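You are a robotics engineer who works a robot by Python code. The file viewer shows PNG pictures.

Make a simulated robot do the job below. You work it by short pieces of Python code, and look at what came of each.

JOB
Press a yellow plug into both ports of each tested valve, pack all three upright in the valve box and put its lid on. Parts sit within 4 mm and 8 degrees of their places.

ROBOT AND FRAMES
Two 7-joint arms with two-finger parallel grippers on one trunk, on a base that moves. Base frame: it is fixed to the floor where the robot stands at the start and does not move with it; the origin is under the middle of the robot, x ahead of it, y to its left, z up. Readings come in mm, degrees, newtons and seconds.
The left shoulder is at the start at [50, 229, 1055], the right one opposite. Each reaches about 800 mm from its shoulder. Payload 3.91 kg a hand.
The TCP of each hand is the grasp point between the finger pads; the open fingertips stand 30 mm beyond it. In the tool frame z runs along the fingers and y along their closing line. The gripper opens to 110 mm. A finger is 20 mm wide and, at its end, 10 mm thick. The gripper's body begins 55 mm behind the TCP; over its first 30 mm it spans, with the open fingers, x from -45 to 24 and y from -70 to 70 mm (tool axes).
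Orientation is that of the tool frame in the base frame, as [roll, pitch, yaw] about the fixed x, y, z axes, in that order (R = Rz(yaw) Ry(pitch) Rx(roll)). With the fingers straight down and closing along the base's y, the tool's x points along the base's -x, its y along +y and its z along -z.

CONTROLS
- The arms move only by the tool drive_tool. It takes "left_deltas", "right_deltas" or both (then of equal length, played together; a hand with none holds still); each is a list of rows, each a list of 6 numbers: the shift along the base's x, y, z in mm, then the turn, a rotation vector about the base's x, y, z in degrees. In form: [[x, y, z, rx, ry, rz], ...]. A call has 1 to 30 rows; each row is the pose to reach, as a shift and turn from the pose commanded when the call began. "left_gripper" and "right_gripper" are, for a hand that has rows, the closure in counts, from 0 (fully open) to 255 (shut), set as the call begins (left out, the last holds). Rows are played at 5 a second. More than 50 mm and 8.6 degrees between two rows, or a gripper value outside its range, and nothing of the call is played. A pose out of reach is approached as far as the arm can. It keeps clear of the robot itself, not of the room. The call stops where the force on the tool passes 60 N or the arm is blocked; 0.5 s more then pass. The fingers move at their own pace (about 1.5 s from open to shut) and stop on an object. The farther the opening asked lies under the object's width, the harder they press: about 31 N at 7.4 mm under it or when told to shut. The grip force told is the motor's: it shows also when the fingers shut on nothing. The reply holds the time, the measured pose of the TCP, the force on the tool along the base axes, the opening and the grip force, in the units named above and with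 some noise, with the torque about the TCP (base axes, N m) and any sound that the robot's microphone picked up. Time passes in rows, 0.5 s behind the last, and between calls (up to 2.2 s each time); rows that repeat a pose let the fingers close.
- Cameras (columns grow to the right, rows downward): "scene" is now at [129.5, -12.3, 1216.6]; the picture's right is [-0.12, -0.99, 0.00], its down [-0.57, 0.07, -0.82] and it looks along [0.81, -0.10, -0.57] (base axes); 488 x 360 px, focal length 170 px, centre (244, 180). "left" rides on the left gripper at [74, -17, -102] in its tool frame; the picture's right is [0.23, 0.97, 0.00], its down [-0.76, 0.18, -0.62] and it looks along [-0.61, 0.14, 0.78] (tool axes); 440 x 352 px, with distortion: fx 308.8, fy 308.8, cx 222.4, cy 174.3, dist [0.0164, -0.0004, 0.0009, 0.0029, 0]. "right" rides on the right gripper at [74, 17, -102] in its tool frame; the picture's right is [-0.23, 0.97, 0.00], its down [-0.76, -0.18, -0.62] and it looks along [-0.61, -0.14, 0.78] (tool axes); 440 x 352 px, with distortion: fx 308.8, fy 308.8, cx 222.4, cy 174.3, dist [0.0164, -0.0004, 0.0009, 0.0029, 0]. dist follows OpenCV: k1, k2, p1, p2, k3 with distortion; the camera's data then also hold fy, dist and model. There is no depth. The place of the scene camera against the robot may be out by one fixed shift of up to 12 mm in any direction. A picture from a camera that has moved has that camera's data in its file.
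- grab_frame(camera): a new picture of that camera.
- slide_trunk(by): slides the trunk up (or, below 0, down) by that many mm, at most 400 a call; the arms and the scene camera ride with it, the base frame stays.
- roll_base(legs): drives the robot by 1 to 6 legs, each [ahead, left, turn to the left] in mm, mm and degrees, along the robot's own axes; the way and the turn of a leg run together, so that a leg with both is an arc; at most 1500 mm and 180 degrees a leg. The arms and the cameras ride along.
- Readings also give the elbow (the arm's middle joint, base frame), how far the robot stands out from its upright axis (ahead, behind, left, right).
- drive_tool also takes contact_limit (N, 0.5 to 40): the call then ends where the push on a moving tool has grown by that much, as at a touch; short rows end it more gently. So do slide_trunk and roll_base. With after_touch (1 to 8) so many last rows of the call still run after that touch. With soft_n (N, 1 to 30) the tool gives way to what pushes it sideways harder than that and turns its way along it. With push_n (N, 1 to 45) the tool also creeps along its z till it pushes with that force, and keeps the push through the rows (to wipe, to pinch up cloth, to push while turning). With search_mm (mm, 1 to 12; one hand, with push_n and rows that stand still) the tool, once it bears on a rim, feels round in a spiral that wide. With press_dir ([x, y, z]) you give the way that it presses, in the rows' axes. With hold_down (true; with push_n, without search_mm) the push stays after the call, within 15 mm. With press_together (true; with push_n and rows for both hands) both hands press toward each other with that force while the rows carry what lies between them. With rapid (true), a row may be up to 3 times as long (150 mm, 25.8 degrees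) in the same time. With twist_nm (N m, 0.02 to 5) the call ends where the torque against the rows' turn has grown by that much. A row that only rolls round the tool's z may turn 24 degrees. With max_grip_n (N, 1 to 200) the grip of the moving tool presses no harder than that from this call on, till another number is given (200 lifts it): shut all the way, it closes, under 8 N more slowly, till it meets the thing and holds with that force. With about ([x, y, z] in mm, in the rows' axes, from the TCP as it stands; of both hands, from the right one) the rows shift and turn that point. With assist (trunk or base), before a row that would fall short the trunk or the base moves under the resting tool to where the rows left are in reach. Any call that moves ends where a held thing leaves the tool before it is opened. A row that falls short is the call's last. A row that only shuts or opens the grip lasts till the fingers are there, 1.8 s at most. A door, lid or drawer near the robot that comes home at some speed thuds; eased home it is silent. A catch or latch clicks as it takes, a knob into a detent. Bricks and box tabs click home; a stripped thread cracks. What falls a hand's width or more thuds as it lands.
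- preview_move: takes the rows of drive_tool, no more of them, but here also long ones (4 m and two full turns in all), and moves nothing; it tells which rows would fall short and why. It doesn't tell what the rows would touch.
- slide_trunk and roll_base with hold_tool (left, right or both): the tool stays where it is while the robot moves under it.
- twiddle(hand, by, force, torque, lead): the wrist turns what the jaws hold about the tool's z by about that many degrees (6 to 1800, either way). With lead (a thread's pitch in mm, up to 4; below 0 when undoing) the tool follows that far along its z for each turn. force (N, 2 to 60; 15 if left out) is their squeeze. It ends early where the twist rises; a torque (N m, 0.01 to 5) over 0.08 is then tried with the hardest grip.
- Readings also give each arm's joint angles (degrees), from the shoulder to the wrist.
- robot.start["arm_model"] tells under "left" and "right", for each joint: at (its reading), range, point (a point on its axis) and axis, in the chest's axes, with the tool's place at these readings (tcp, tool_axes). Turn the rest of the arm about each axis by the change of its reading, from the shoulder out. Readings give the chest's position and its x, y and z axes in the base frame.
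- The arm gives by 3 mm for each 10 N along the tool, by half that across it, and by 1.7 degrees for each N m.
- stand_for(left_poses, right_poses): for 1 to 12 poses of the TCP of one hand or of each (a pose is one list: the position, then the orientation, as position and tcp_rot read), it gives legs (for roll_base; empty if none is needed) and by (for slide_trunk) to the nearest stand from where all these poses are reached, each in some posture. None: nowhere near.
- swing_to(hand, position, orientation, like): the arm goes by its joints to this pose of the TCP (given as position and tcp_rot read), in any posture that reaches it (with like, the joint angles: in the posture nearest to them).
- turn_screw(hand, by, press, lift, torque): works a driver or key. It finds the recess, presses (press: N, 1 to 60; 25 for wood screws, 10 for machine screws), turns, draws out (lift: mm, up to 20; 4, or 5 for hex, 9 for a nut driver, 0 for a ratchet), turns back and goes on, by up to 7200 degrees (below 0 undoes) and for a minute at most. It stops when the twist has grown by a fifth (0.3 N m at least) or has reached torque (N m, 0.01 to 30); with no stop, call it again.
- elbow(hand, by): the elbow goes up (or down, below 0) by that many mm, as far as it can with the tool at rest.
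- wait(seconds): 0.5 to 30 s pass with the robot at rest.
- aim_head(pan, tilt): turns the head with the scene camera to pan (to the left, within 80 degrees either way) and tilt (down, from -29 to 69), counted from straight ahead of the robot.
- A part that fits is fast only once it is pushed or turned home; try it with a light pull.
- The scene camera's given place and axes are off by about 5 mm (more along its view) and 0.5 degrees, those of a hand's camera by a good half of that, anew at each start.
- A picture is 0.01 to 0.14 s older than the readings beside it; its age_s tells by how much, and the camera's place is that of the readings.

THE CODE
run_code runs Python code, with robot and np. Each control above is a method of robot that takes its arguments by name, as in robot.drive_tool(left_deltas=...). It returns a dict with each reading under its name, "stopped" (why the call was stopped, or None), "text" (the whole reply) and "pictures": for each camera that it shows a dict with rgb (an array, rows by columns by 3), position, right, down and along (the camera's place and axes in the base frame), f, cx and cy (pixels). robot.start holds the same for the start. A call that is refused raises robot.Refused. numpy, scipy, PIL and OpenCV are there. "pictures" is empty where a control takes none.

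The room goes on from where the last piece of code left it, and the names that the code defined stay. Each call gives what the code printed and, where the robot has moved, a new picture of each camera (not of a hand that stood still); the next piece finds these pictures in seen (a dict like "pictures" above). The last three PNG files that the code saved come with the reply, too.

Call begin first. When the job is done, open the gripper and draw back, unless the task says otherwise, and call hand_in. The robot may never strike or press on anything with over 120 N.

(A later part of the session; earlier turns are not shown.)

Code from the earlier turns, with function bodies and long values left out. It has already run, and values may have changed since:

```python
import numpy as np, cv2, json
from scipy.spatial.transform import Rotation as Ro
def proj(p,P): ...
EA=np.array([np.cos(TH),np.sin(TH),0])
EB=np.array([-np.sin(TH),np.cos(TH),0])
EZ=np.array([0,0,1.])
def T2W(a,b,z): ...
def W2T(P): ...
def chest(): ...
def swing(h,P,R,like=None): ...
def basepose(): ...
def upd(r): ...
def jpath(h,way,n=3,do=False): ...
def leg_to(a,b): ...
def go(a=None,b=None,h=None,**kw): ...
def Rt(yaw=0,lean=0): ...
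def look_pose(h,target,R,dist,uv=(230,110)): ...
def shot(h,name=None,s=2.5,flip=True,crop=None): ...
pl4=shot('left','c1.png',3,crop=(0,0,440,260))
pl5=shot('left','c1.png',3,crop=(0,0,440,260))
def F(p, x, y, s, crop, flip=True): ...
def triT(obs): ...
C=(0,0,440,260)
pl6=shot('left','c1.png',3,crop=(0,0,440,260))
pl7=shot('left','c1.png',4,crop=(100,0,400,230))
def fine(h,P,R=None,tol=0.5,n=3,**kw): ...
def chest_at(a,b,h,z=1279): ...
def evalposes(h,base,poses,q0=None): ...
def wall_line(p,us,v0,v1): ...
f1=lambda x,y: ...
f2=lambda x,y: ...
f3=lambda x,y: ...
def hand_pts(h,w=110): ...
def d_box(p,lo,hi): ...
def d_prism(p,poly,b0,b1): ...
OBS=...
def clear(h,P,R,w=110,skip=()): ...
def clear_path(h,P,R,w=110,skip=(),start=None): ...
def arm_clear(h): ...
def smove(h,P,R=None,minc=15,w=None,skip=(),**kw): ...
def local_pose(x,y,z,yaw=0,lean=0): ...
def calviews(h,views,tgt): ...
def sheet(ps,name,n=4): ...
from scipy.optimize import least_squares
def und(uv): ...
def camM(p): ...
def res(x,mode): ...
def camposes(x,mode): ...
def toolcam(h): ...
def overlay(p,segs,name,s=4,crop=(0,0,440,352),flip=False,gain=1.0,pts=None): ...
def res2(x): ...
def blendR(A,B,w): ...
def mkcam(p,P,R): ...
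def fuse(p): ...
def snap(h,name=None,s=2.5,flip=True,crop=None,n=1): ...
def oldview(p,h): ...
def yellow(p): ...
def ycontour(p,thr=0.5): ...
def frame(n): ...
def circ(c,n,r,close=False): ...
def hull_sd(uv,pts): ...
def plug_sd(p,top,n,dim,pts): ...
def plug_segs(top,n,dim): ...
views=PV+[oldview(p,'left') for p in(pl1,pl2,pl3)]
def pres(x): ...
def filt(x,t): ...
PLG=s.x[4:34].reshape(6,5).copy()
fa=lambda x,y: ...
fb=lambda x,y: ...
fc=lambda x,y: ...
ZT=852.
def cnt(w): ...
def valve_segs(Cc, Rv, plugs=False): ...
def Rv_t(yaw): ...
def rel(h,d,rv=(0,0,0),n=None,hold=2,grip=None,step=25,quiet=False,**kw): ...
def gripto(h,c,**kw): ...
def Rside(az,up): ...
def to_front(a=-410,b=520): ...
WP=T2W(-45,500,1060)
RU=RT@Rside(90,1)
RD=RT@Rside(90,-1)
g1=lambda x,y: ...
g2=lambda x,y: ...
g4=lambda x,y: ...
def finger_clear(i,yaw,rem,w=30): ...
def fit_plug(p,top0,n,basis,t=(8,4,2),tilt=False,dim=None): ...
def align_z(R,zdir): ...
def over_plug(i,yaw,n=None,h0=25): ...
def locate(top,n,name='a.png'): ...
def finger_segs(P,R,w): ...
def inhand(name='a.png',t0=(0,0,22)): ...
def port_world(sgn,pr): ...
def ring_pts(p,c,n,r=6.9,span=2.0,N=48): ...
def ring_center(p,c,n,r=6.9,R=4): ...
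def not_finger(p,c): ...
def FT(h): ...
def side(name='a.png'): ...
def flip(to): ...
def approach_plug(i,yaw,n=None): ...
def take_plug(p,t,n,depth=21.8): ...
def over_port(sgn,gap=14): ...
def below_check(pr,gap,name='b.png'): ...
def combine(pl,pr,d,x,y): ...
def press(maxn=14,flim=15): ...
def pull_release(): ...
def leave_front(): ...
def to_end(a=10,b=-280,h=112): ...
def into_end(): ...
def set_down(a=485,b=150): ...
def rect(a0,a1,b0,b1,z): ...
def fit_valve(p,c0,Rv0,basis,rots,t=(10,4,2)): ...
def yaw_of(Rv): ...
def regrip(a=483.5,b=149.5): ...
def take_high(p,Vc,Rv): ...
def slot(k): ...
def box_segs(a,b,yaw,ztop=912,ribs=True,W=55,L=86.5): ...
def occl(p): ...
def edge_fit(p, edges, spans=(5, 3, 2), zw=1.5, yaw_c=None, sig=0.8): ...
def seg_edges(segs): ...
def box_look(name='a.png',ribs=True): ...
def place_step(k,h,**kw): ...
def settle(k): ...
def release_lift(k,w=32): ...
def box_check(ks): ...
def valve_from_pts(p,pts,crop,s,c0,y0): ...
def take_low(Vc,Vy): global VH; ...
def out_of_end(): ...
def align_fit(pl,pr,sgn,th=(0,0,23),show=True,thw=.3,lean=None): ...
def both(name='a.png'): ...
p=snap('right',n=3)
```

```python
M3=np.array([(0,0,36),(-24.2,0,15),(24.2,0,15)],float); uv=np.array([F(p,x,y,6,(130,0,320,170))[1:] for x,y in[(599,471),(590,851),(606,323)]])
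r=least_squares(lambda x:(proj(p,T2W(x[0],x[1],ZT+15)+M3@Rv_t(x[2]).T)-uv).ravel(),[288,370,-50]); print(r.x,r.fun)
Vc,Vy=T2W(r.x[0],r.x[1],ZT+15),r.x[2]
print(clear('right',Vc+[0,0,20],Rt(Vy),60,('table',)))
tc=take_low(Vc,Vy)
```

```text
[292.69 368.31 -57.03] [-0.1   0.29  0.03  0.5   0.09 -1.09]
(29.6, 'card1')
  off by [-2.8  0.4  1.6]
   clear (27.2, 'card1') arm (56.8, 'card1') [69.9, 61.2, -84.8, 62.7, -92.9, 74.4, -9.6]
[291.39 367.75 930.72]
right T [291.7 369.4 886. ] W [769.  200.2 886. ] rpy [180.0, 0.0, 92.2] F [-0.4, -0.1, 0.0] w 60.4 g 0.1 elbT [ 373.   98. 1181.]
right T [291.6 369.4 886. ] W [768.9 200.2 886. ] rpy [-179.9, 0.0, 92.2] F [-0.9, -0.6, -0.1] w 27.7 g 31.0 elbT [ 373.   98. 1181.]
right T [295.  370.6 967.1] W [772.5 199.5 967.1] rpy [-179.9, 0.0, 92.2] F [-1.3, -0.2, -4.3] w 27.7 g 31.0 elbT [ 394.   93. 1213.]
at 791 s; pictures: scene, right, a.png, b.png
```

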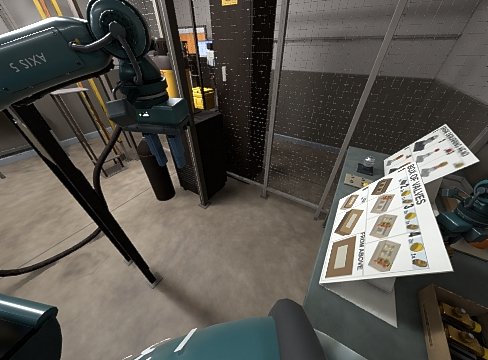

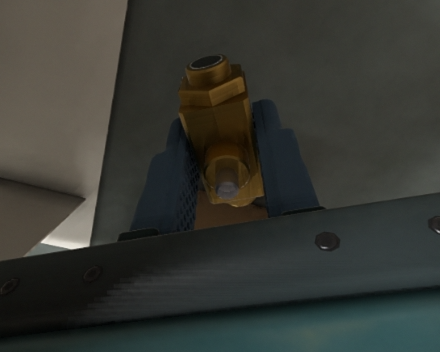

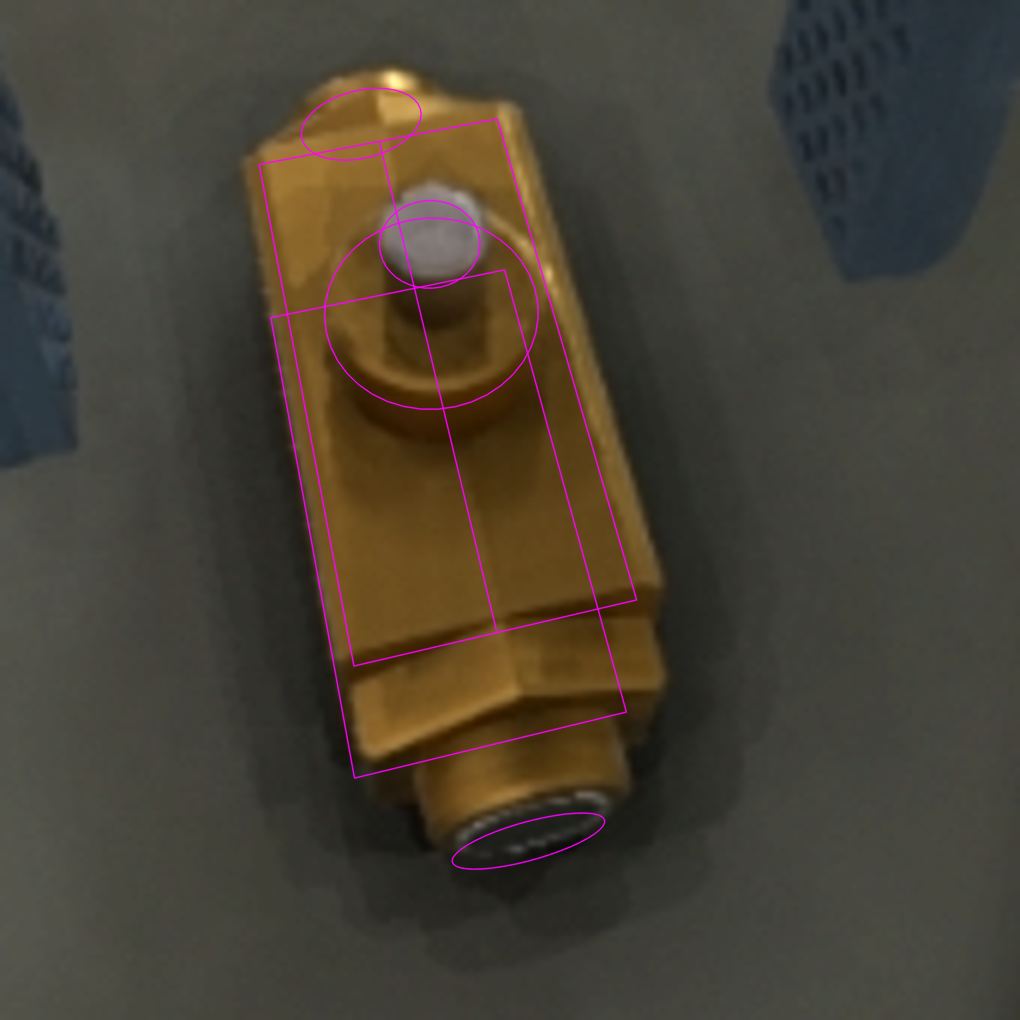

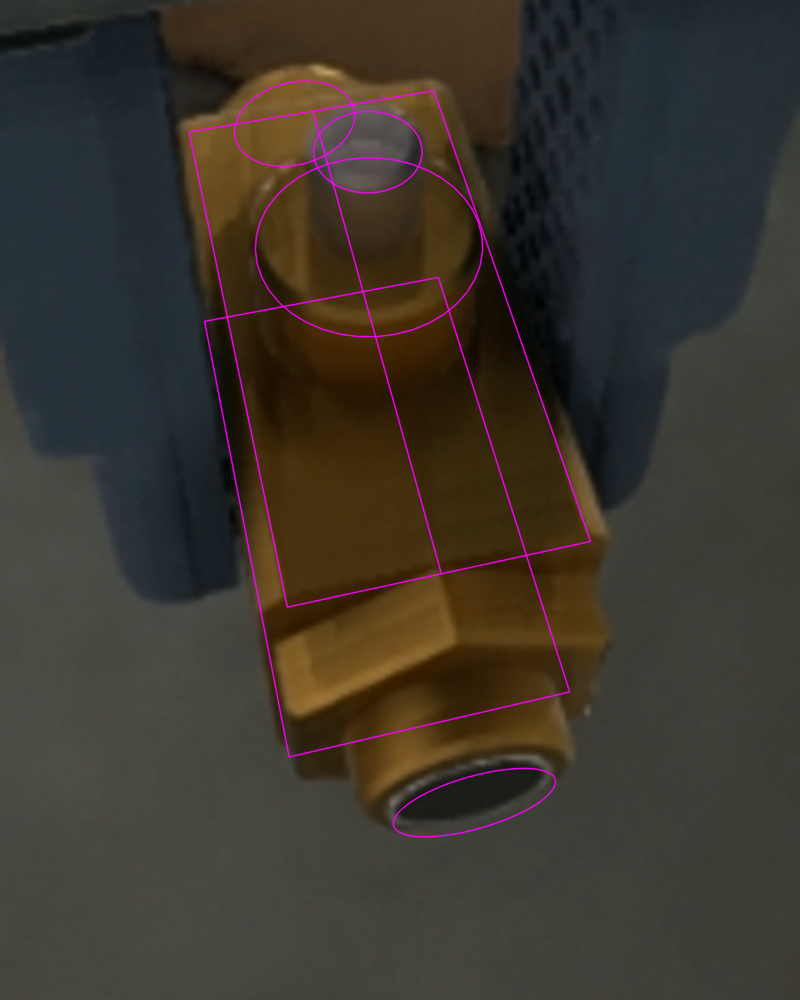

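```python
VH=np.array([-0.45,0.1,19.7])
smove('right',T2W(370,280,1030),Rt(-10,0),quiet=True)
out_of_end(); to_front()
smove('right',T2W(-30,400,1160),Rt(-45,0),quiet=True)
smove('right',WP,RU)
for i in(5,4):
  for y in(40,55):
    for fr in(0,.3,.5,.7):
        n=np.r_[PLG[i,3:]/100*fr,1];n/=np.linalg.norm(n)
        R=align_z(Rt(y,0),-n); P=PLG[i,:3]+22*n; print(i,y,fr,clear('left',P,R,31,('plugs','table')),clear('left',P+40*n,R,31,('plugs','table')))
evalposes('left',(-410,520,0),[('',PLG[5,:3]+[0,0,22],Rt(55,0))])
```

```text
clear (38.5, 'card1') arm (75.3, 'wall') [73.7, 86.9, -79.7, 89.9, -90.7, 84.0, -54.9]
   clear (70.2, 'card1') arm (54.7, 'wall') [80.8, 93.8, -66.1, 105.2, -85.6, 103.7, -116.2]
  off by [-2.2  2.7  0. ]
   clear (81.5, 'card1') arm (116.0, 'wall') [102.6, 73.2, -75.3, 102.5, -79.7, 115.2, -125.9]
  off by [-0.3 -4.5  0.8]
   clear (79.6, 'card1') arm (186.2, 'card1') [106.7, 48.6, -79.6, 108.9, -75.9, 105.3, -117.3]
base [-335.2 -279.4  111.5] [-101.4, -38.0, 80.7] [456.0, 295.0, 530.0, 514.0]
base [-335.2 -281.4   -1.5] [-104.6, -37.1, -32.4] [457.0, 295.0, 530.0, 513.0]
base [-392.4  518.4   -2.6] [256.5, 678.2, -33.5] [456.0, 295.0, 530.0, 513.0]
base [-409.1  520.8   -0.1] [248.2, 690.0, -31.0] [457.0, 295.0, 530.0, 514.0]
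   clear (158.3, 'card1') arm (254.2, 'card1') [103.1, 38.5, -86.7, 115.2, -75.6, 95.8, -57.1]
right T [ -46.6  500.3 1059.3] W [ 545.9  486.2 1059.3] rpy [142.4, -89.7, 96.7] F [0.0, 1.0, -4.4] w 27.7 g 31.1 elbT [-223.   69. 1084.]
   clear (76.7, 'card1') arm (108.0, 'card1') [36.9, 49.1, -63.2, 113.5, -33.1, 33.4, -93.8]
5 40 0 (7.3, 'card2') (28.1, 'card2')
5 40 0.3 (-0.1, 'card2') (18.3, 'card2')
5 40 0.5 (-5.0, 'card2') (11.9, 'card2')
5 40 0.7 (-9.7, 'card2') (5.6, 'card2')
5 55 0 (4.2, 'card2') (20.5, 'card1')
5 55 0.3 (-3.0, 'card2') (13.2, 'card1')
5 55 0.5 (-7.7, 'card2') (8.4, 'card1')
5 55 0.7 (-12.3, 'card2') (3.0, 'card2')
4 40 0 (43.7, 'card1') (59.0, 'card1')
4 40 0.3 (38.5, 'card1') (51.5, 'card1')
4 40 0.5 (35.1, 'card1') (46.4, 'card1')
4 40 0.7 (31.7, 'card1') (41.3, 'card1')
4 55 0 (21.9, 'card1') (31.4, 'card1')
4 55 0.3 (18.9, 'card1') (23.6, 'card1')
4 55 0.5 (16.9, 'card1') (18.6, 'card1')
4 55 0.7 (13.5, 'card1') (14.0, 'card1')
    [ 72.  20. -94.  51. -97.  72. -93.] m 43 elb [ -76.  836. 1187.]
at 822 s; pictures: scene, right, left
```

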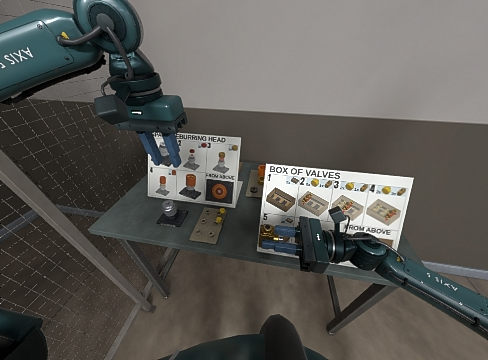

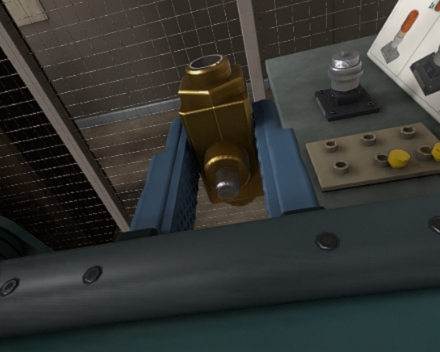

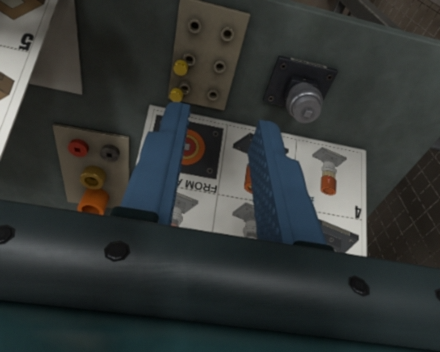

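```python
o4,o5,o6,o7=[oldview(p,'left') for p in(pl4,pl5,pl6,pl7)]
print('TR',triT([F(o4,694,198,3,C),F(o5,1066,652,3,C),F(o6,507,241,3,C)]))
print('BR',triT([F(o6,82,361,3,C),F(views[3],965,213,3.5,(60,0,400,240)),F(views[4],868,345,4,(90,0,350,220))]))
print('foot',triT([F(o6,438,510,3,C),F(o7,355,354,4,(100,0,400,230)),F(o4,682,479,3,C)]))
for a,b in [((570,319),(765,298)),((866,379),(712,545)),((840,580),(526,465)),((514,505),(616,226))]: print('lid',triT([F(o5,*a,3,C),F(o6,*b,3,C)]))
print('tray',triT([F(o6,603,630,3,C),F(o7,681,583,4,(100,0,400,230)),F(o5,958,483,3,C)]),triT([F(o6,205,485,3,C),F(o4,701,685,3,C)]))
for y in(-10,0,10,20):
    n=np.r_[PLG[5,3:]/100,1];n/=np.linalg.norm(n)
    R=align_z(Rt(y,0),-n); P=PLG[5,:3]+22*n; print(y,clear('left',P,R,31,('plugs','table')),clear('left',P+40*n,R,31,('plugs','table')))
evalposes('left',(-360,520,0),[('',P,align_z(Rt(0,0),-n))])
```

```text
TR (array([ 368.4,  655.1, 1112.8]), np.float64(1.6))
BR (array([215.3, 657.1, 855.1]), np.float64(1.3))
foot (array([409.9, 655. , 851.1]), np.float64(0.9))
lid (array([563. , 869.9, 876.4]), np.float64(0.5))
lid (array([560.8, 687. , 878.1]), np.float64(0.6))
lid (array([442.2, 688.2, 877.3]), np.float64(0.6))
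lid (array([444.2, 867.5, 877.6]), np.float64(0.4))
tray (array([517.1, 626.4, 857.6]), np.float64(0.7)) (array([296.9, 621.8, 860.1]), np.float64(0.0))
-10 (9.5, 'card2') (22.3, 'card2')
0 (15.8, 'card2') (29.2, 'card2')
10 (11.0, 'card2') (23.8, 'card2')
20 (7.8, 'card2') (20.6, 'card2')
    [  74.   17.  -99.   50.  -92.   84. -145.] m 27 elb [ -21.  822. 1191.]
at 822 s; pictures: none, as the robot has not moved
```

```python
OBS['card2']=lambda p:d_prism(p,[(211,852),(367,1116),(372,852)],654,1070)
OBS['card1']=lambda p:d_prism(p,[(27,852),(183,1116),(188,852)],119,560)
go(-365,520)
smove('left',T2W(90,720,1100),Rt(0,0),quiet=True)
p,t,n=approach_plug(5,0)
```

```text
base [-365.5  519.8   -0.1] [282.7, 666.2, -30.8] [440.0, 295.0, 530.0, 521.0]
   clear (109.2, 'card1') arm (200.8, 'card1') [99.3, 46.7, -94.2, 103.7, -83.4, 91.2, -123.3]
   clear (53.6, 'card1') arm (85.4, 'card1') [87.7, 22.0, -99.2, 60.7, -83.9, 94.0, -141.2]
left T [188.2 693.3 934.1] W [846.5 531.3 934.1] rpy [173.3, -11.8, 149.8] F [0.0, 0.4, 0.0] w 31.5 g 0.1 elbT [ -18.  823. 1200.]
   clear (35.2, 'card2') arm (65.0, 'card1') [81.3, 17.8, -100.8, 53.0, -86.9, 87.8, -144.6]
plug [175.67 699.71 880.37] [ 0.86 -1.39] 0.31 118 in tool [ 1.86  0.84 55.95]
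left T [183.1 698.8 914.3] W [845.  538.6 914.3] rpy [173.3, -11.7, 149.8] F [0.2, -0.3, 0.6] w 31.5 g 0.0 elbT [ -20.  833. 1190.]
plug [175.54 700.69 880.37] [-0.13  0.99] 0.25 129 in tool [ 1.34 -1.37 35.01]
at 829 s; pictures: scene, right, left, a.png
```

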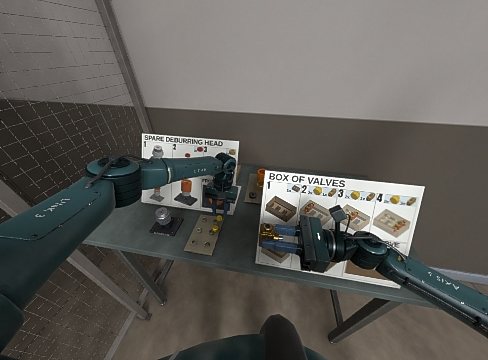

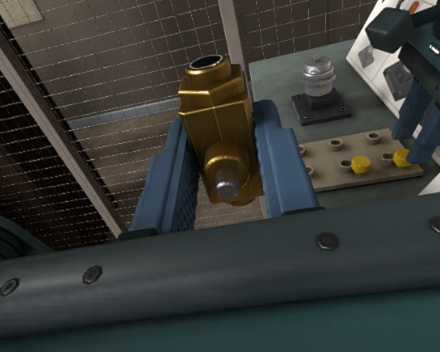

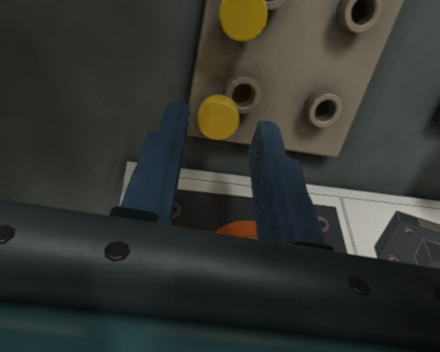

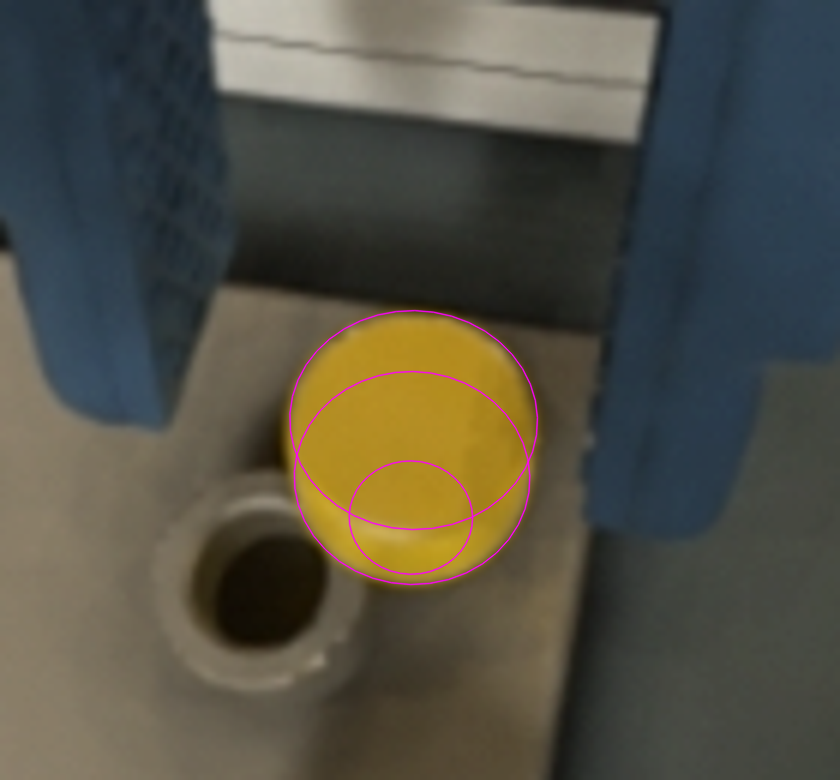

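```python
p,th=take_plug(p,t,n,22.2)
smove('left',T2W(140,710,1010),Rt(0,0),quiet=True)
go(-410,520)
pl,pr=over_port(1,8)
d,n,ax=align_fit(pl,pr,1,th=(0,0,23),thw=.3)
```

```text
left T [178.7 697.6 903.1] W [840.6 539.8 903.1] rpy [173.3, -11.7, 149.8] F [-0.1, 0.9, -0.5] w 31.5 g 0.0 elbT [ -23.  830. 1184.]
left T [178.9 697.6 903. ] W [840.7 539.7 903. ] rpy [173.3, -11.7, 149.8] F [-0.8, -0.5, 0.8] w 19.4 g 31.0 elbT [ -23.  830. 1184.]
left T [186.9 691.4 941.4] W [844.4 530.3 941.4] rpy [173.3, -11.7, 149.8] F [-0.2, 0.3, -0.5] w 19.4 g 31.5 elbT [ -15.  826. 1202.]
in hand [-1.22  0.   24.38] [-1.22  2.38] 0.28762434052897845 102
   clear (22.7, 'plugs') arm (121.1, 'card1') [89.4, 38.8, -98.6, 89.7, -90.4, 81.1, -128.8]
base [-408.1  520.6   -0. ] [245.9, 690.9, -30.9] [556.0, 295.0, 474.0, 521.0]
   clear (81.5, 'card1') arm (225.6, 'card1') [98.2, 48.0, -93.4, 109.6, -83.9, 90.7, -118.4]
[ -46.17  520.3  1095.75] [-0.  0.  1.]
  off by [-3.5 -4.1  1.6]
   clear (145.4, 'card1') arm (307.8, 'card1') [110.4, 20.9, -85.1, 105.6, -68.3, 96.2, -93.1]
left T [ -46.5  523.  1145.7] W [ 557.7  505.6 1145.7] rpy [-179.5, 0.5, 149.2] F [0.9, 0.5, -0.6] w 19.4 g 31.1 elbT [ -66.  824. 1328.]
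   clear (188.1, 'card1') arm (263.9, 'card1') [104.5, 17.7, -89.6, 107.5, -76.0, 89.9, -90.0]
plug in hand [-0.11 -0.   23.1 ] lean in hand 3.6 lean (a,b) [-3.96  0.21] port in hand [35.75  0.31 19.75] npts [36, 48] res 0.15
port - tip (a,b,z) [-3.53 -0.99 -7.71]
at 843 s; pictures: scene, right, left, b.png, a.png
```

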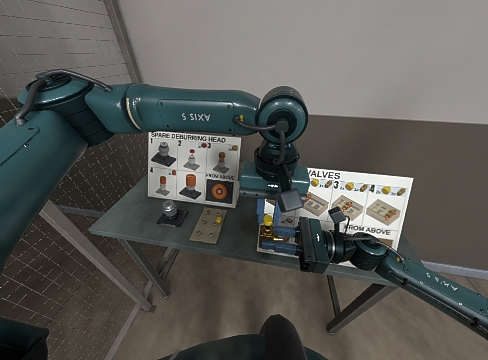

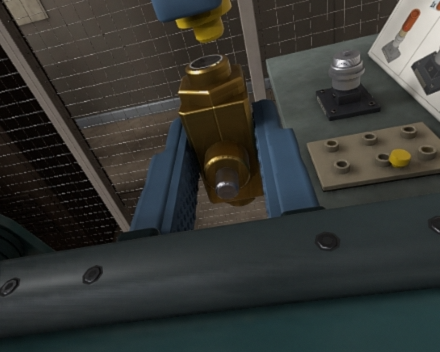

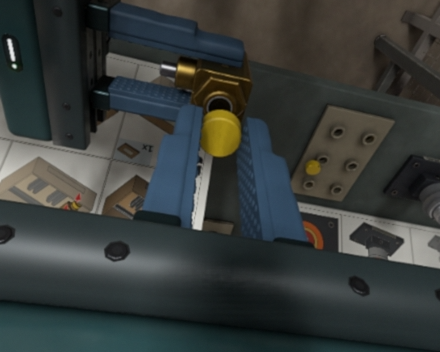

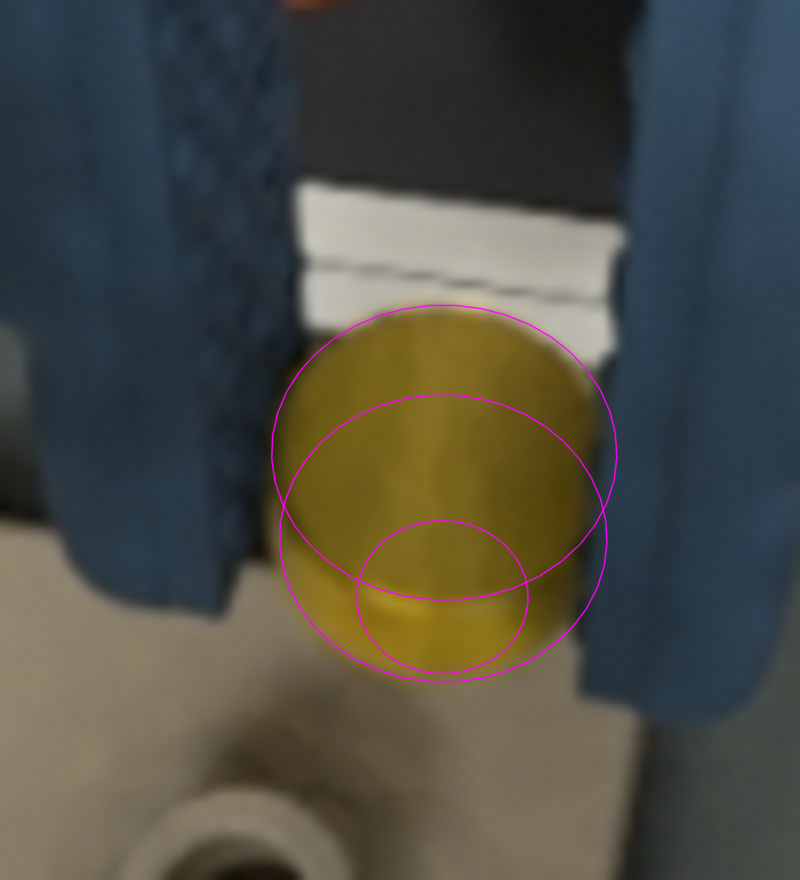

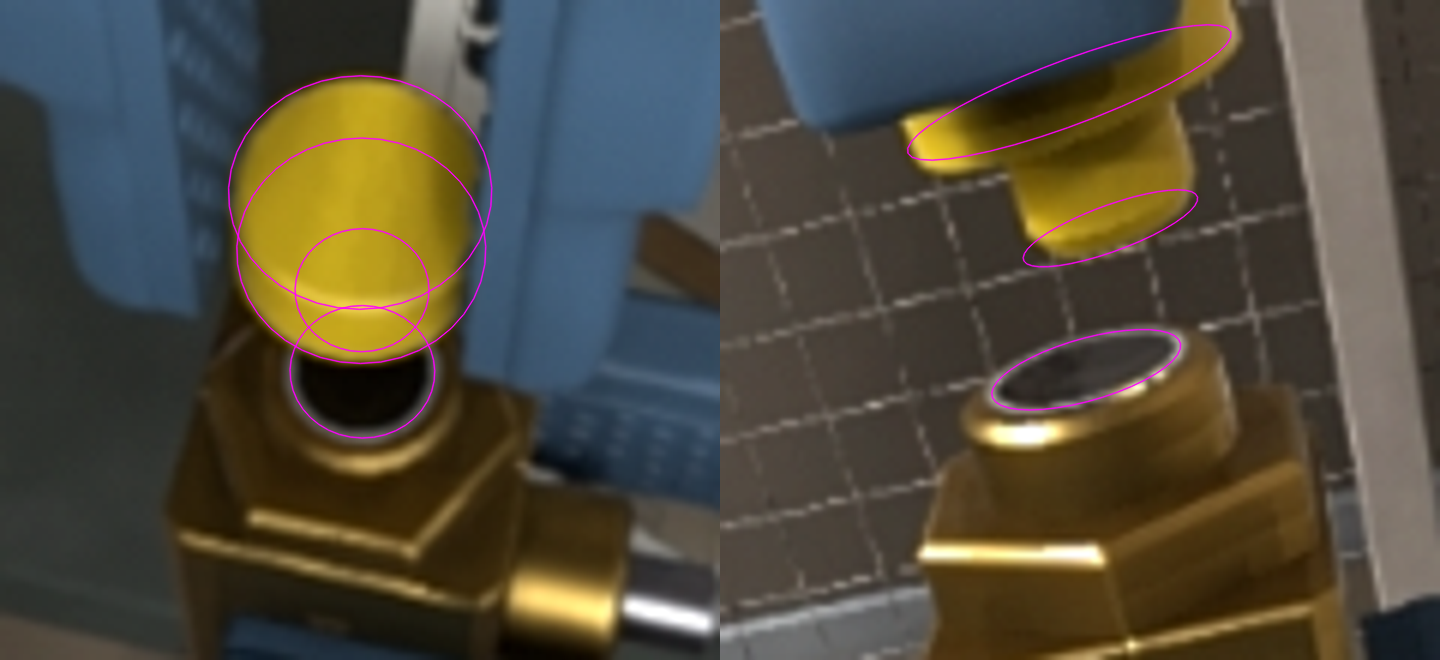

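```python
def square(d,n,ax,gap,pl):
    rv=np.cross(n,ax); Rr=Ro.from_rotvec(rv).as_matrix(); arm=-pl['R'][:,2]*41
    rel('left',d+ax*gap+(Rr@arm-arm),np.degrees(rv))
square(d,n,ax,6,pl)
pl=snap('left',n=2);pr=snap('right',n=2)
d,n,ax=align_fit(pl,pr,1,th=(0,0,23),thw=.3)
```

```text
left T [ -46.5  521.8 1144.9] W [ 557.   504.6 1144.9] rpy [-179.6, -3.5, 149.2] F [-0.3, -0.3, -1.0] w 19.4 g 31.1 elbT [ -66.  822. 1324.]
plug in hand [ 0.15 -0.   22.82] lean in hand 4.0 lean (a,b) [-0.27  0.12] port in hand [35.57  0.22 20.3 ] npts [22, 48] res 0.15
port - tip (a,b,z) [-0.21 -0.66 -6.55]
at 844 s; pictures: scene, left, a.png
```

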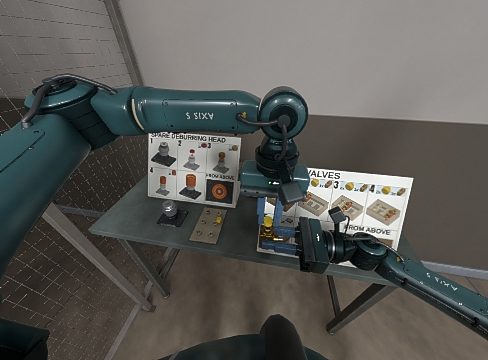

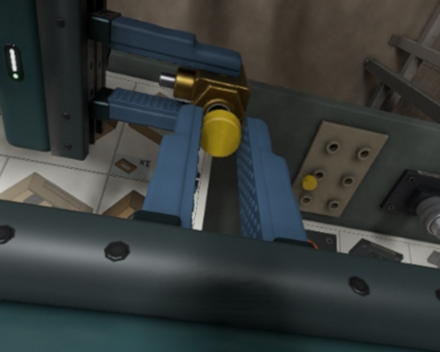

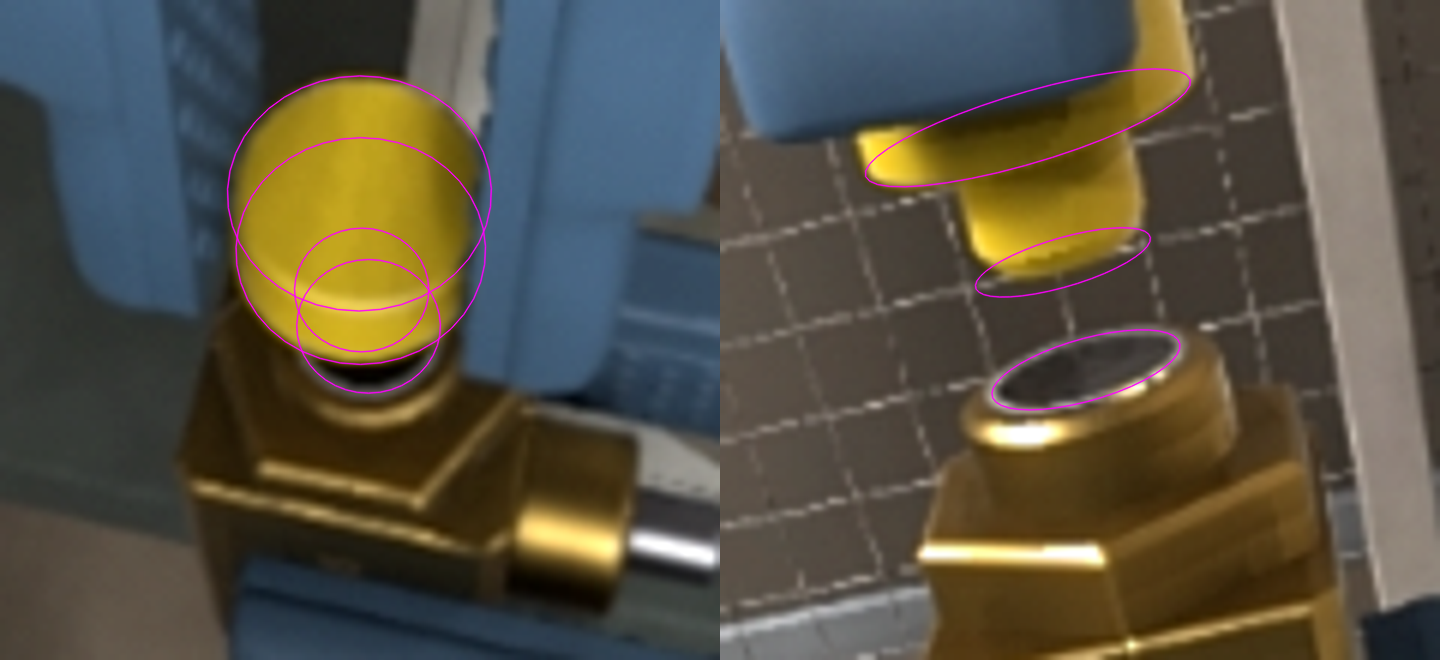

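```python
rel('left',d+ax*1.5)
both();
```

```text
left T [ -46.3  523.4 1139.3] W [ 558.1  505.9 1139.3] rpy [-179.6, -3.5, 149.2] F [-0.1, -0.4, 0.4] w 19.4 g 30.9 elbT [ -67.  823. 1315.]
at 846 s; pictures: scene, left, a.png
```

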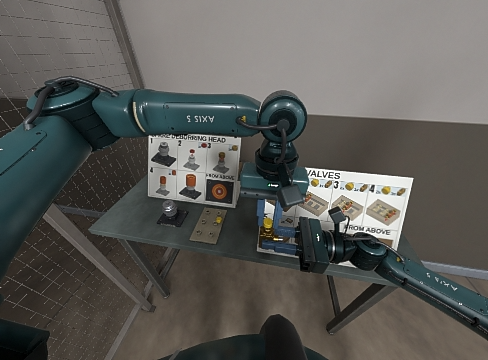

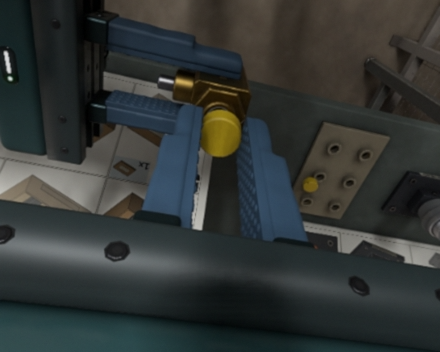

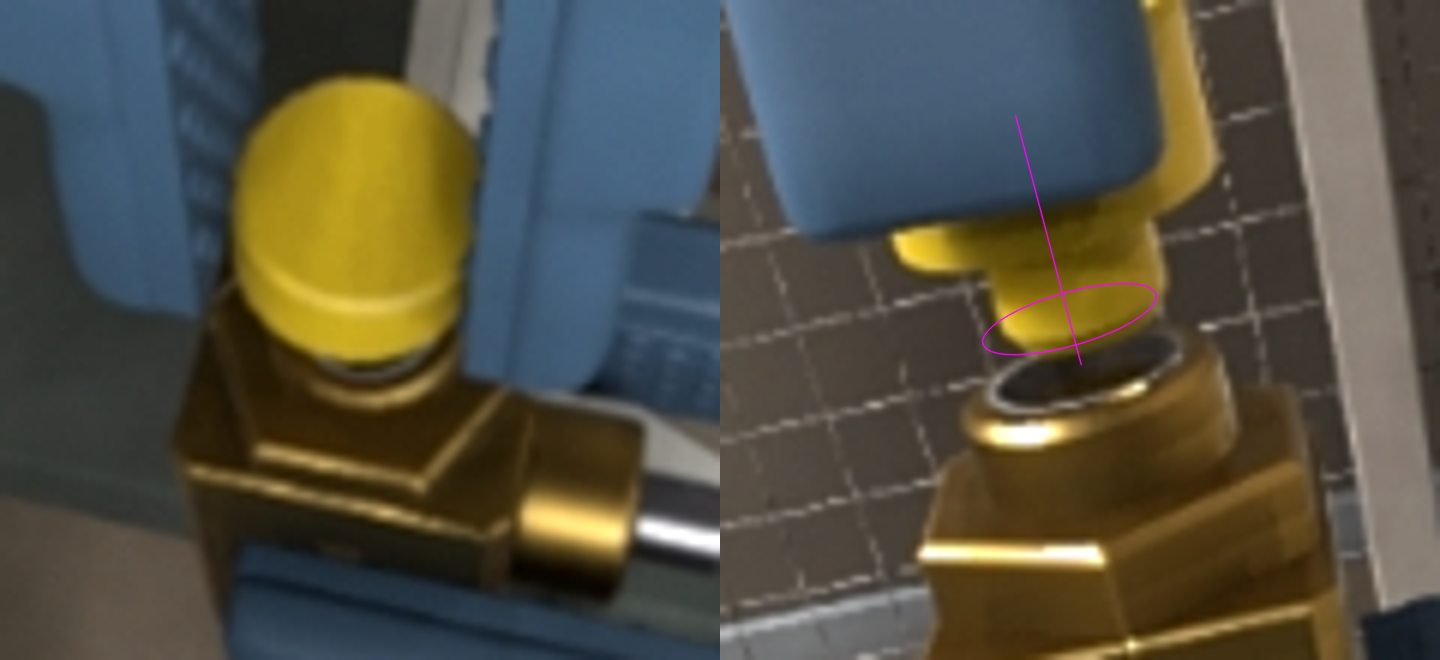

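```python
rel('left',-0.6*EA-1.1*EB-0.8*EZ,quiet=True)
ok=press(); print(ok)
if ok: pull_release()
side();
```

```text
2 [ 0.9 -2.4  1.8] [-0.8  2.1 -5.6] 19.4
4 [ 0.3 -1.5  2.1] [-0.4  1.5 -5.9] 19.4
6 [ 1.2 -0.3  4.5] [ 0.   0.9 -8.8] 19.4
8 [ 1.3 -0.4  5.5] [ -1.1   0.9 -11.3] 19.4
10 [1.3 1.  7.2] [ -1.8  -0.1 -12.7] 19.4
  >> heard: snap
12 [1.6 0.6 6.7] [ -1.2   0.1 -10.8] 19.4
14 [ 1.2 -0.8  8.5] [ -1.1   0.1 -13.1] 19.4
16 [ 0.8  1.3 11. ] [ -1.7  -0.9 -15.3] 19.2
18 [ 0.8  1.4 14.5] [ -0.9  -1.2 -18. ] 19.2
20 [ 1.2  1.5 17.4] [ -1.8  -1.7 -22.1] 19.2
True
pull [ 3.4 -0.2 -2.1] [-2.7  0.7 -1.6]
push [1.  1.3 8.1]
left T [ -49.1  521.9 1128.2] W [ 554.9  506.  1128.2] rpy [-179.5, -3.4, 149.3] F [-0.2, -0.8, 0.5] w 31.3 g 0.0 elbT [ -62.  824. 1314.]
left T [ -48.2  520.  1167.7] W [ 554.7  503.9 1167.7] rpy [-179.5, -3.4, 149.3] F [-0.5, 0.1, 0.5] w 31.3 g 0.0 elbT [ -71.  819. 1333.]
at 864 s; pictures: scene, left, a.png
```

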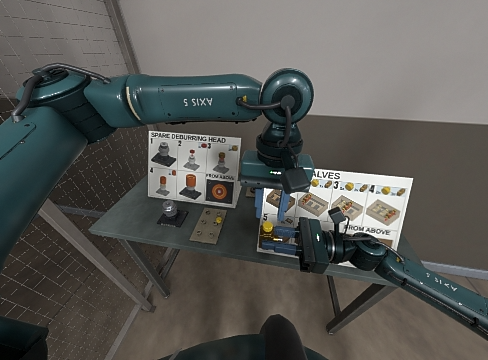

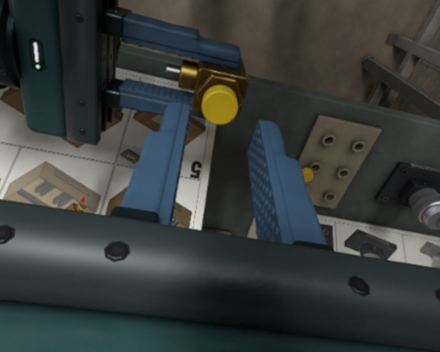

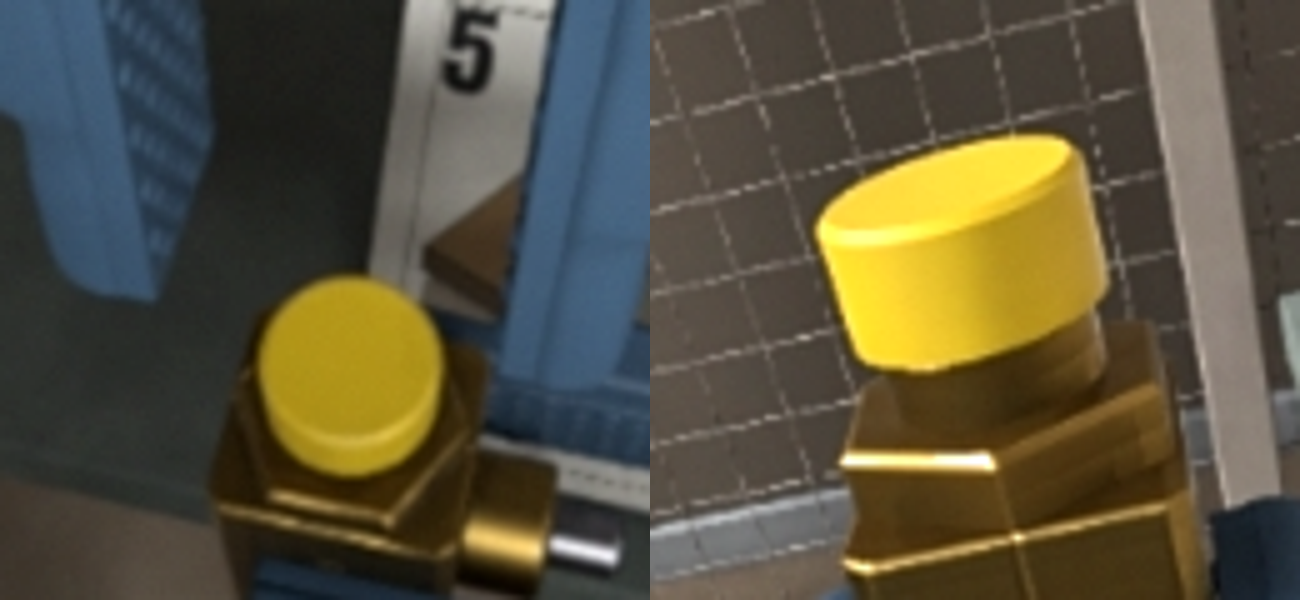

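```python
VH=np.array([-0.75,0.15,19.8])
smove('left',T2W(0,700,1170),Rt(0,0),quiet=True)
flip(RD)
n4=EZ+np.tan(np.radians(8))*(0.80*EA-0.60*EB)
p,t,n=approach_plug(4,52,n4)
```

```text
off by [5.8 4.6 0.6]
   clear (182.7, 'card1') arm (282.3, 'card1') [105.2, 47.3, -88.2, 110.5, -75.8, 98.6, -115.9]
   clear (45.4, 'card1') arm (111.2, 'card1') [54.3, 52.0, -84.4, 113.0, -7.3, 29.3, -25.1]
right T [ -46.8  500.  1060.3] W [ 545.6  486.1 1060.3] rpy [158.0, 89.8, -143.1] F [0.0, 0.7, -4.4] w 27.7 g 31.2 elbT [-167.   61. 1181.]
   clear (42.3, 'card1') arm (115.4, 'card1') [72.0, 51.4, -106.2, 113.8, 20.1, 30.1, 41.7]
  off by [-4.7 -3.  -1.4]
   clear (49.4, 'card1') arm (87.0, 'card1') [89.1, 26.9, -100.3, 71.7, -86.4, 87.6, -83.4]
left T [132.5 698.1 936. ] W [801.2 564.  936. ] rpy [172.0, -0.3, -158.9] F [-0.5, -0.5, 0.1] w 31.3 g 0.1 elbT [ -73.  861. 1209.]
   clear (17.9, 'card1') arm (71.0, 'card1') [82.9, 24.9, -101.8, 66.3, -89.1, 81.7, -86.1]
plug [127.02 700.83 880.26] [ 0.1  -1.48] 0.2 117 in tool [ 1.42 -1.08 56.77]
left T [129.8 698.9 916. ] W [799.3 566.  916. ] rpy [172.0, -0.3, -158.9] F [1.0, -0.4, 0.2] w 31.3 g 0.0 elbT [ -74.  859. 1200.]
plug [126.33 700.49 880.26] [-0.69 -0.34] 0.14 127 in tool [ 0.68 -0.13 36.26]
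at 877 s; pictures: scene, right, left, a.png
```

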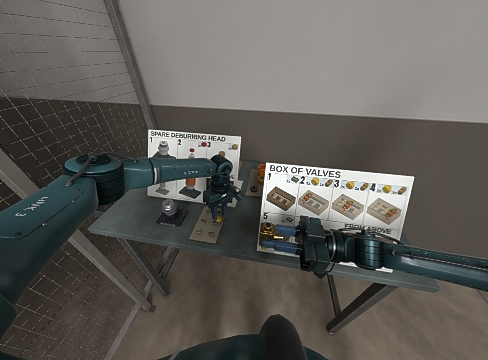

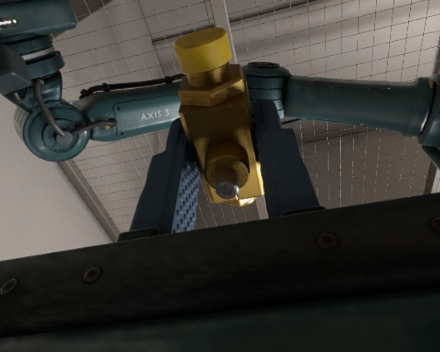

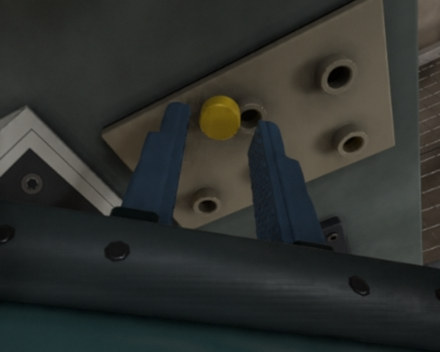

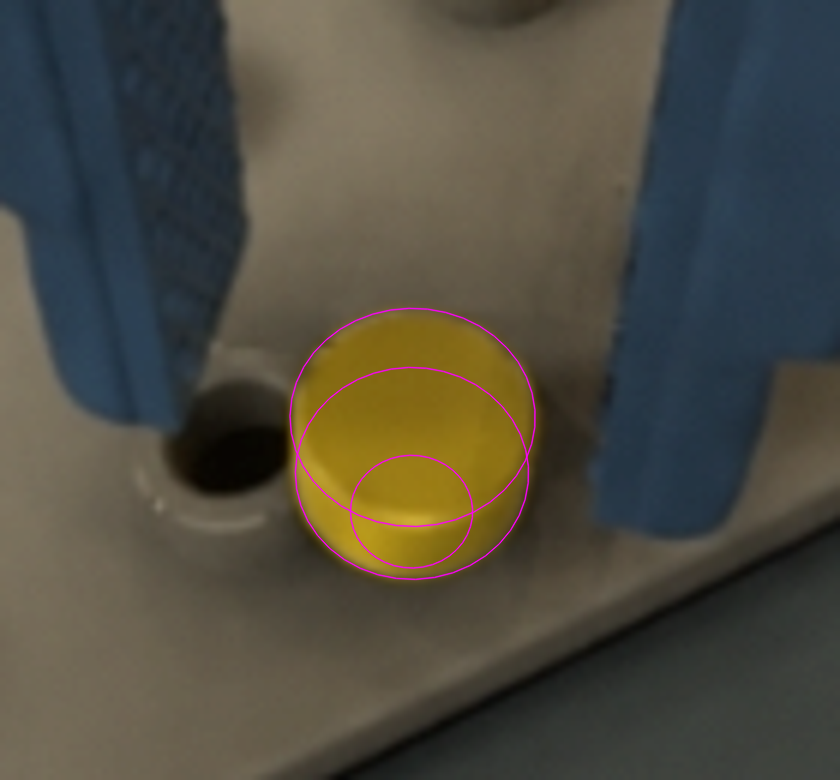

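```python
p,th=take_plug(p,t,n,22.0)
smove('left',T2W(110,720,1000),Rt(25,0),quiet=True)
pl,pr=over_port(-1,12)
d,n,ax=align_fit(pl,pr,-1,th=(0,0,22.8),thw=.7)
tc=below_check(pr,-d[2])
```

```text
left T [127.8 698.9 900.6] W [797.6 567.1 900.6] rpy [172.2, -0.4, -159.0] F [0.5, -0.1, -0.8] w 31.3 g 0.0 elbT [ -71.  855. 1193.]
left T [127.8 699.4 902.7] W [797.8 567.5 902.7] rpy [172.1, -0.4, -159.0] F [-0.2, -0.3, -0.4] w 19.4 g 31.0 elbT [ -70.  857. 1194.]
left T [134.9 695.1 939.5] W [801.7 560.2 939.5] rpy [172.1, -0.4, -159.0] F [0.8, -0.5, -0.4] w 19.4 g 30.5 elbT [ -72.  859. 1210.]
in hand [-0.42  0.   23.67] [-0.42  1.67] 0.2133104683709348 103
  off by [-2.5  0.9  2. ]
   clear (19.8, 'plugs') arm (137.1, 'card1') [89.2, 38.2, -99.6, 86.0, -89.8, 79.9, -107.1]
   clear (86.9, 'plugs') arm (228.2, 'card1') [99.9, 47.8, -95.0, 109.6, -82.8, 89.9, -118.4]
[ -46.8   520.39 1097.74] [-0.  0.  1.]
   clear (147.1, 'card1') arm (311.3, 'card1') [111.3, 22.0, -85.6, 106.5, -67.9, 95.9, -93.5]
left T [ -42.6  516.2 1150.9] W [ 557.5  497.8 1150.9] rpy [-179.4, 0.1, 149.2] F [-0.6, -0.1, 0.1] w 19.4 g 31.1 elbT [ -70.  817. 1335.]
  off by [ 1.4 -5.9  0.2]
   clear (191.6, 'card1') arm (263.8, 'card1') [106.6, 16.4, -90.6, 104.9, -73.6, 89.3, -91.4]
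plug in hand [ 0.04 -0.   22.87] lean in hand -0.9 lean (a,b) [0.93 0.37] port in hand [-37.4    0.18  19.79] npts [42] res 0.11
port - tip (a,b,z) [ -4.8    4.91 -11.53]
at 889 s; pictures: scene, left, a.png, b.png
```

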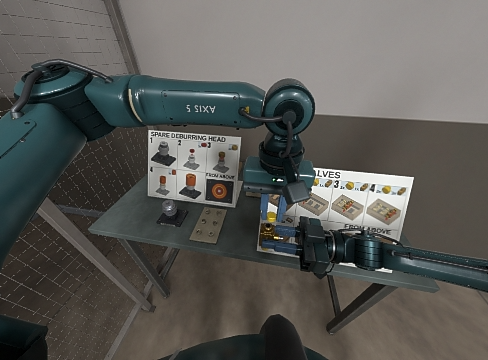

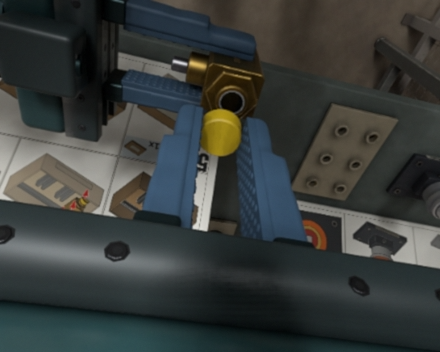

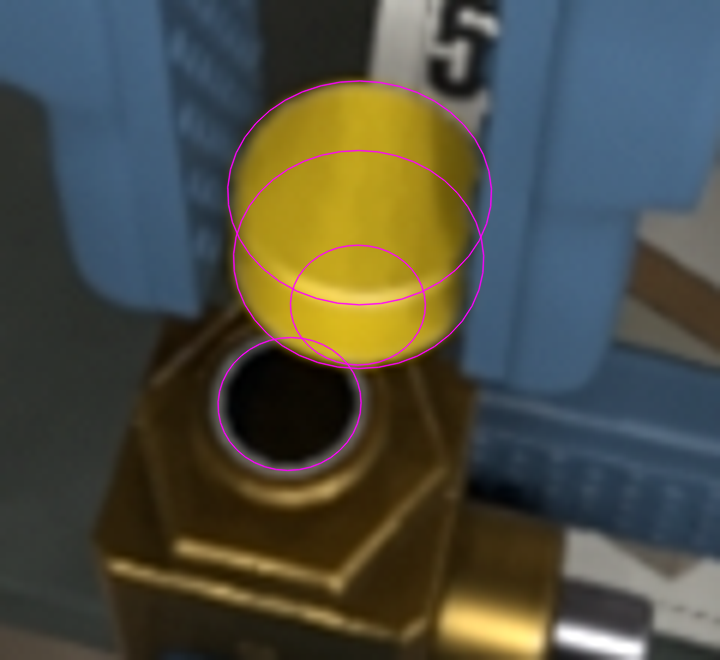

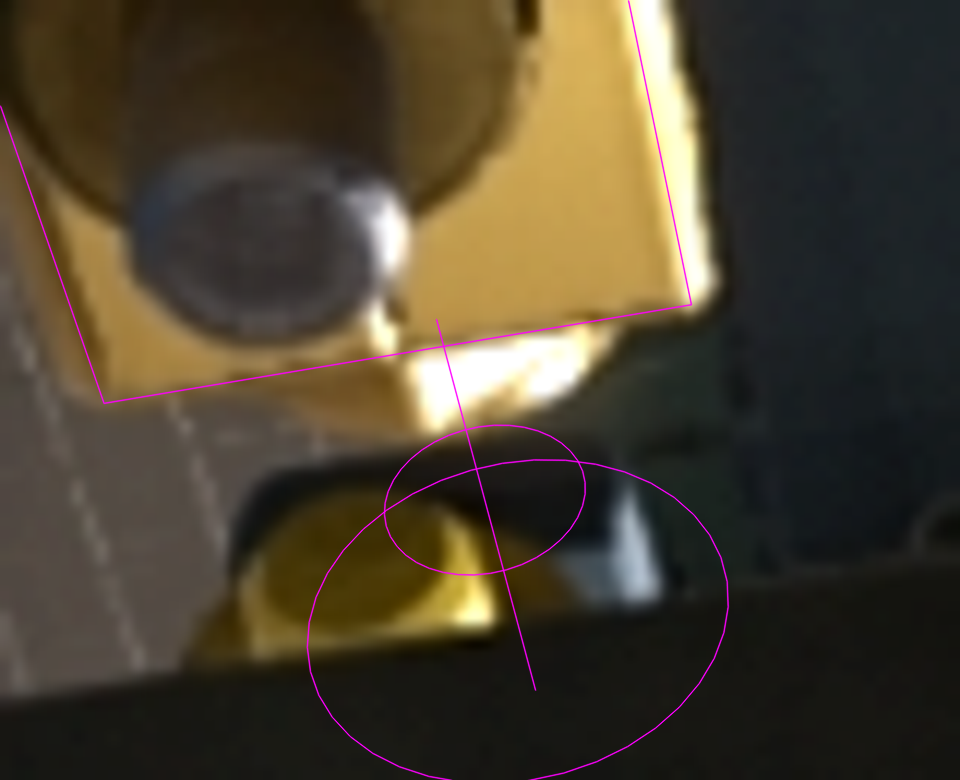

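```python
d2=combine(pl,pr,d,355,557); print(d2)
rel('left',d2+ax*3.5)
pl=snap('left',n=2); pr=snap('right',n=2)
d,n,ax=align_fit(pl,pr,-1,th=(0,0,22.8),thw=.7); below_check(pr,3.5)
```

```text
port - tip (a,b,z) [-5.82  4.62 -9.35] res 0.12
[-2.62  6.95 -9.35]
left T [ -48.6  521.7 1145.7] W [ 555.2  505.6 1145.7] rpy [-179.5, 0.0, 149.2] F [0.7, -0.7, 0.9] w 19.4 g 31.0 elbT [ -70.  825. 1332.]
plug in hand [ 0.1  -0.   22.59] lean in hand -1.9 lean (a,b) [1.9  0.36] port in hand [-37.32   0.08  19.88] npts [19] res 0.16
port - tip (a,b,z) [ 2.8   0.13 -6.94]
at 891 s; pictures: scene, left, a.png, b.png
```

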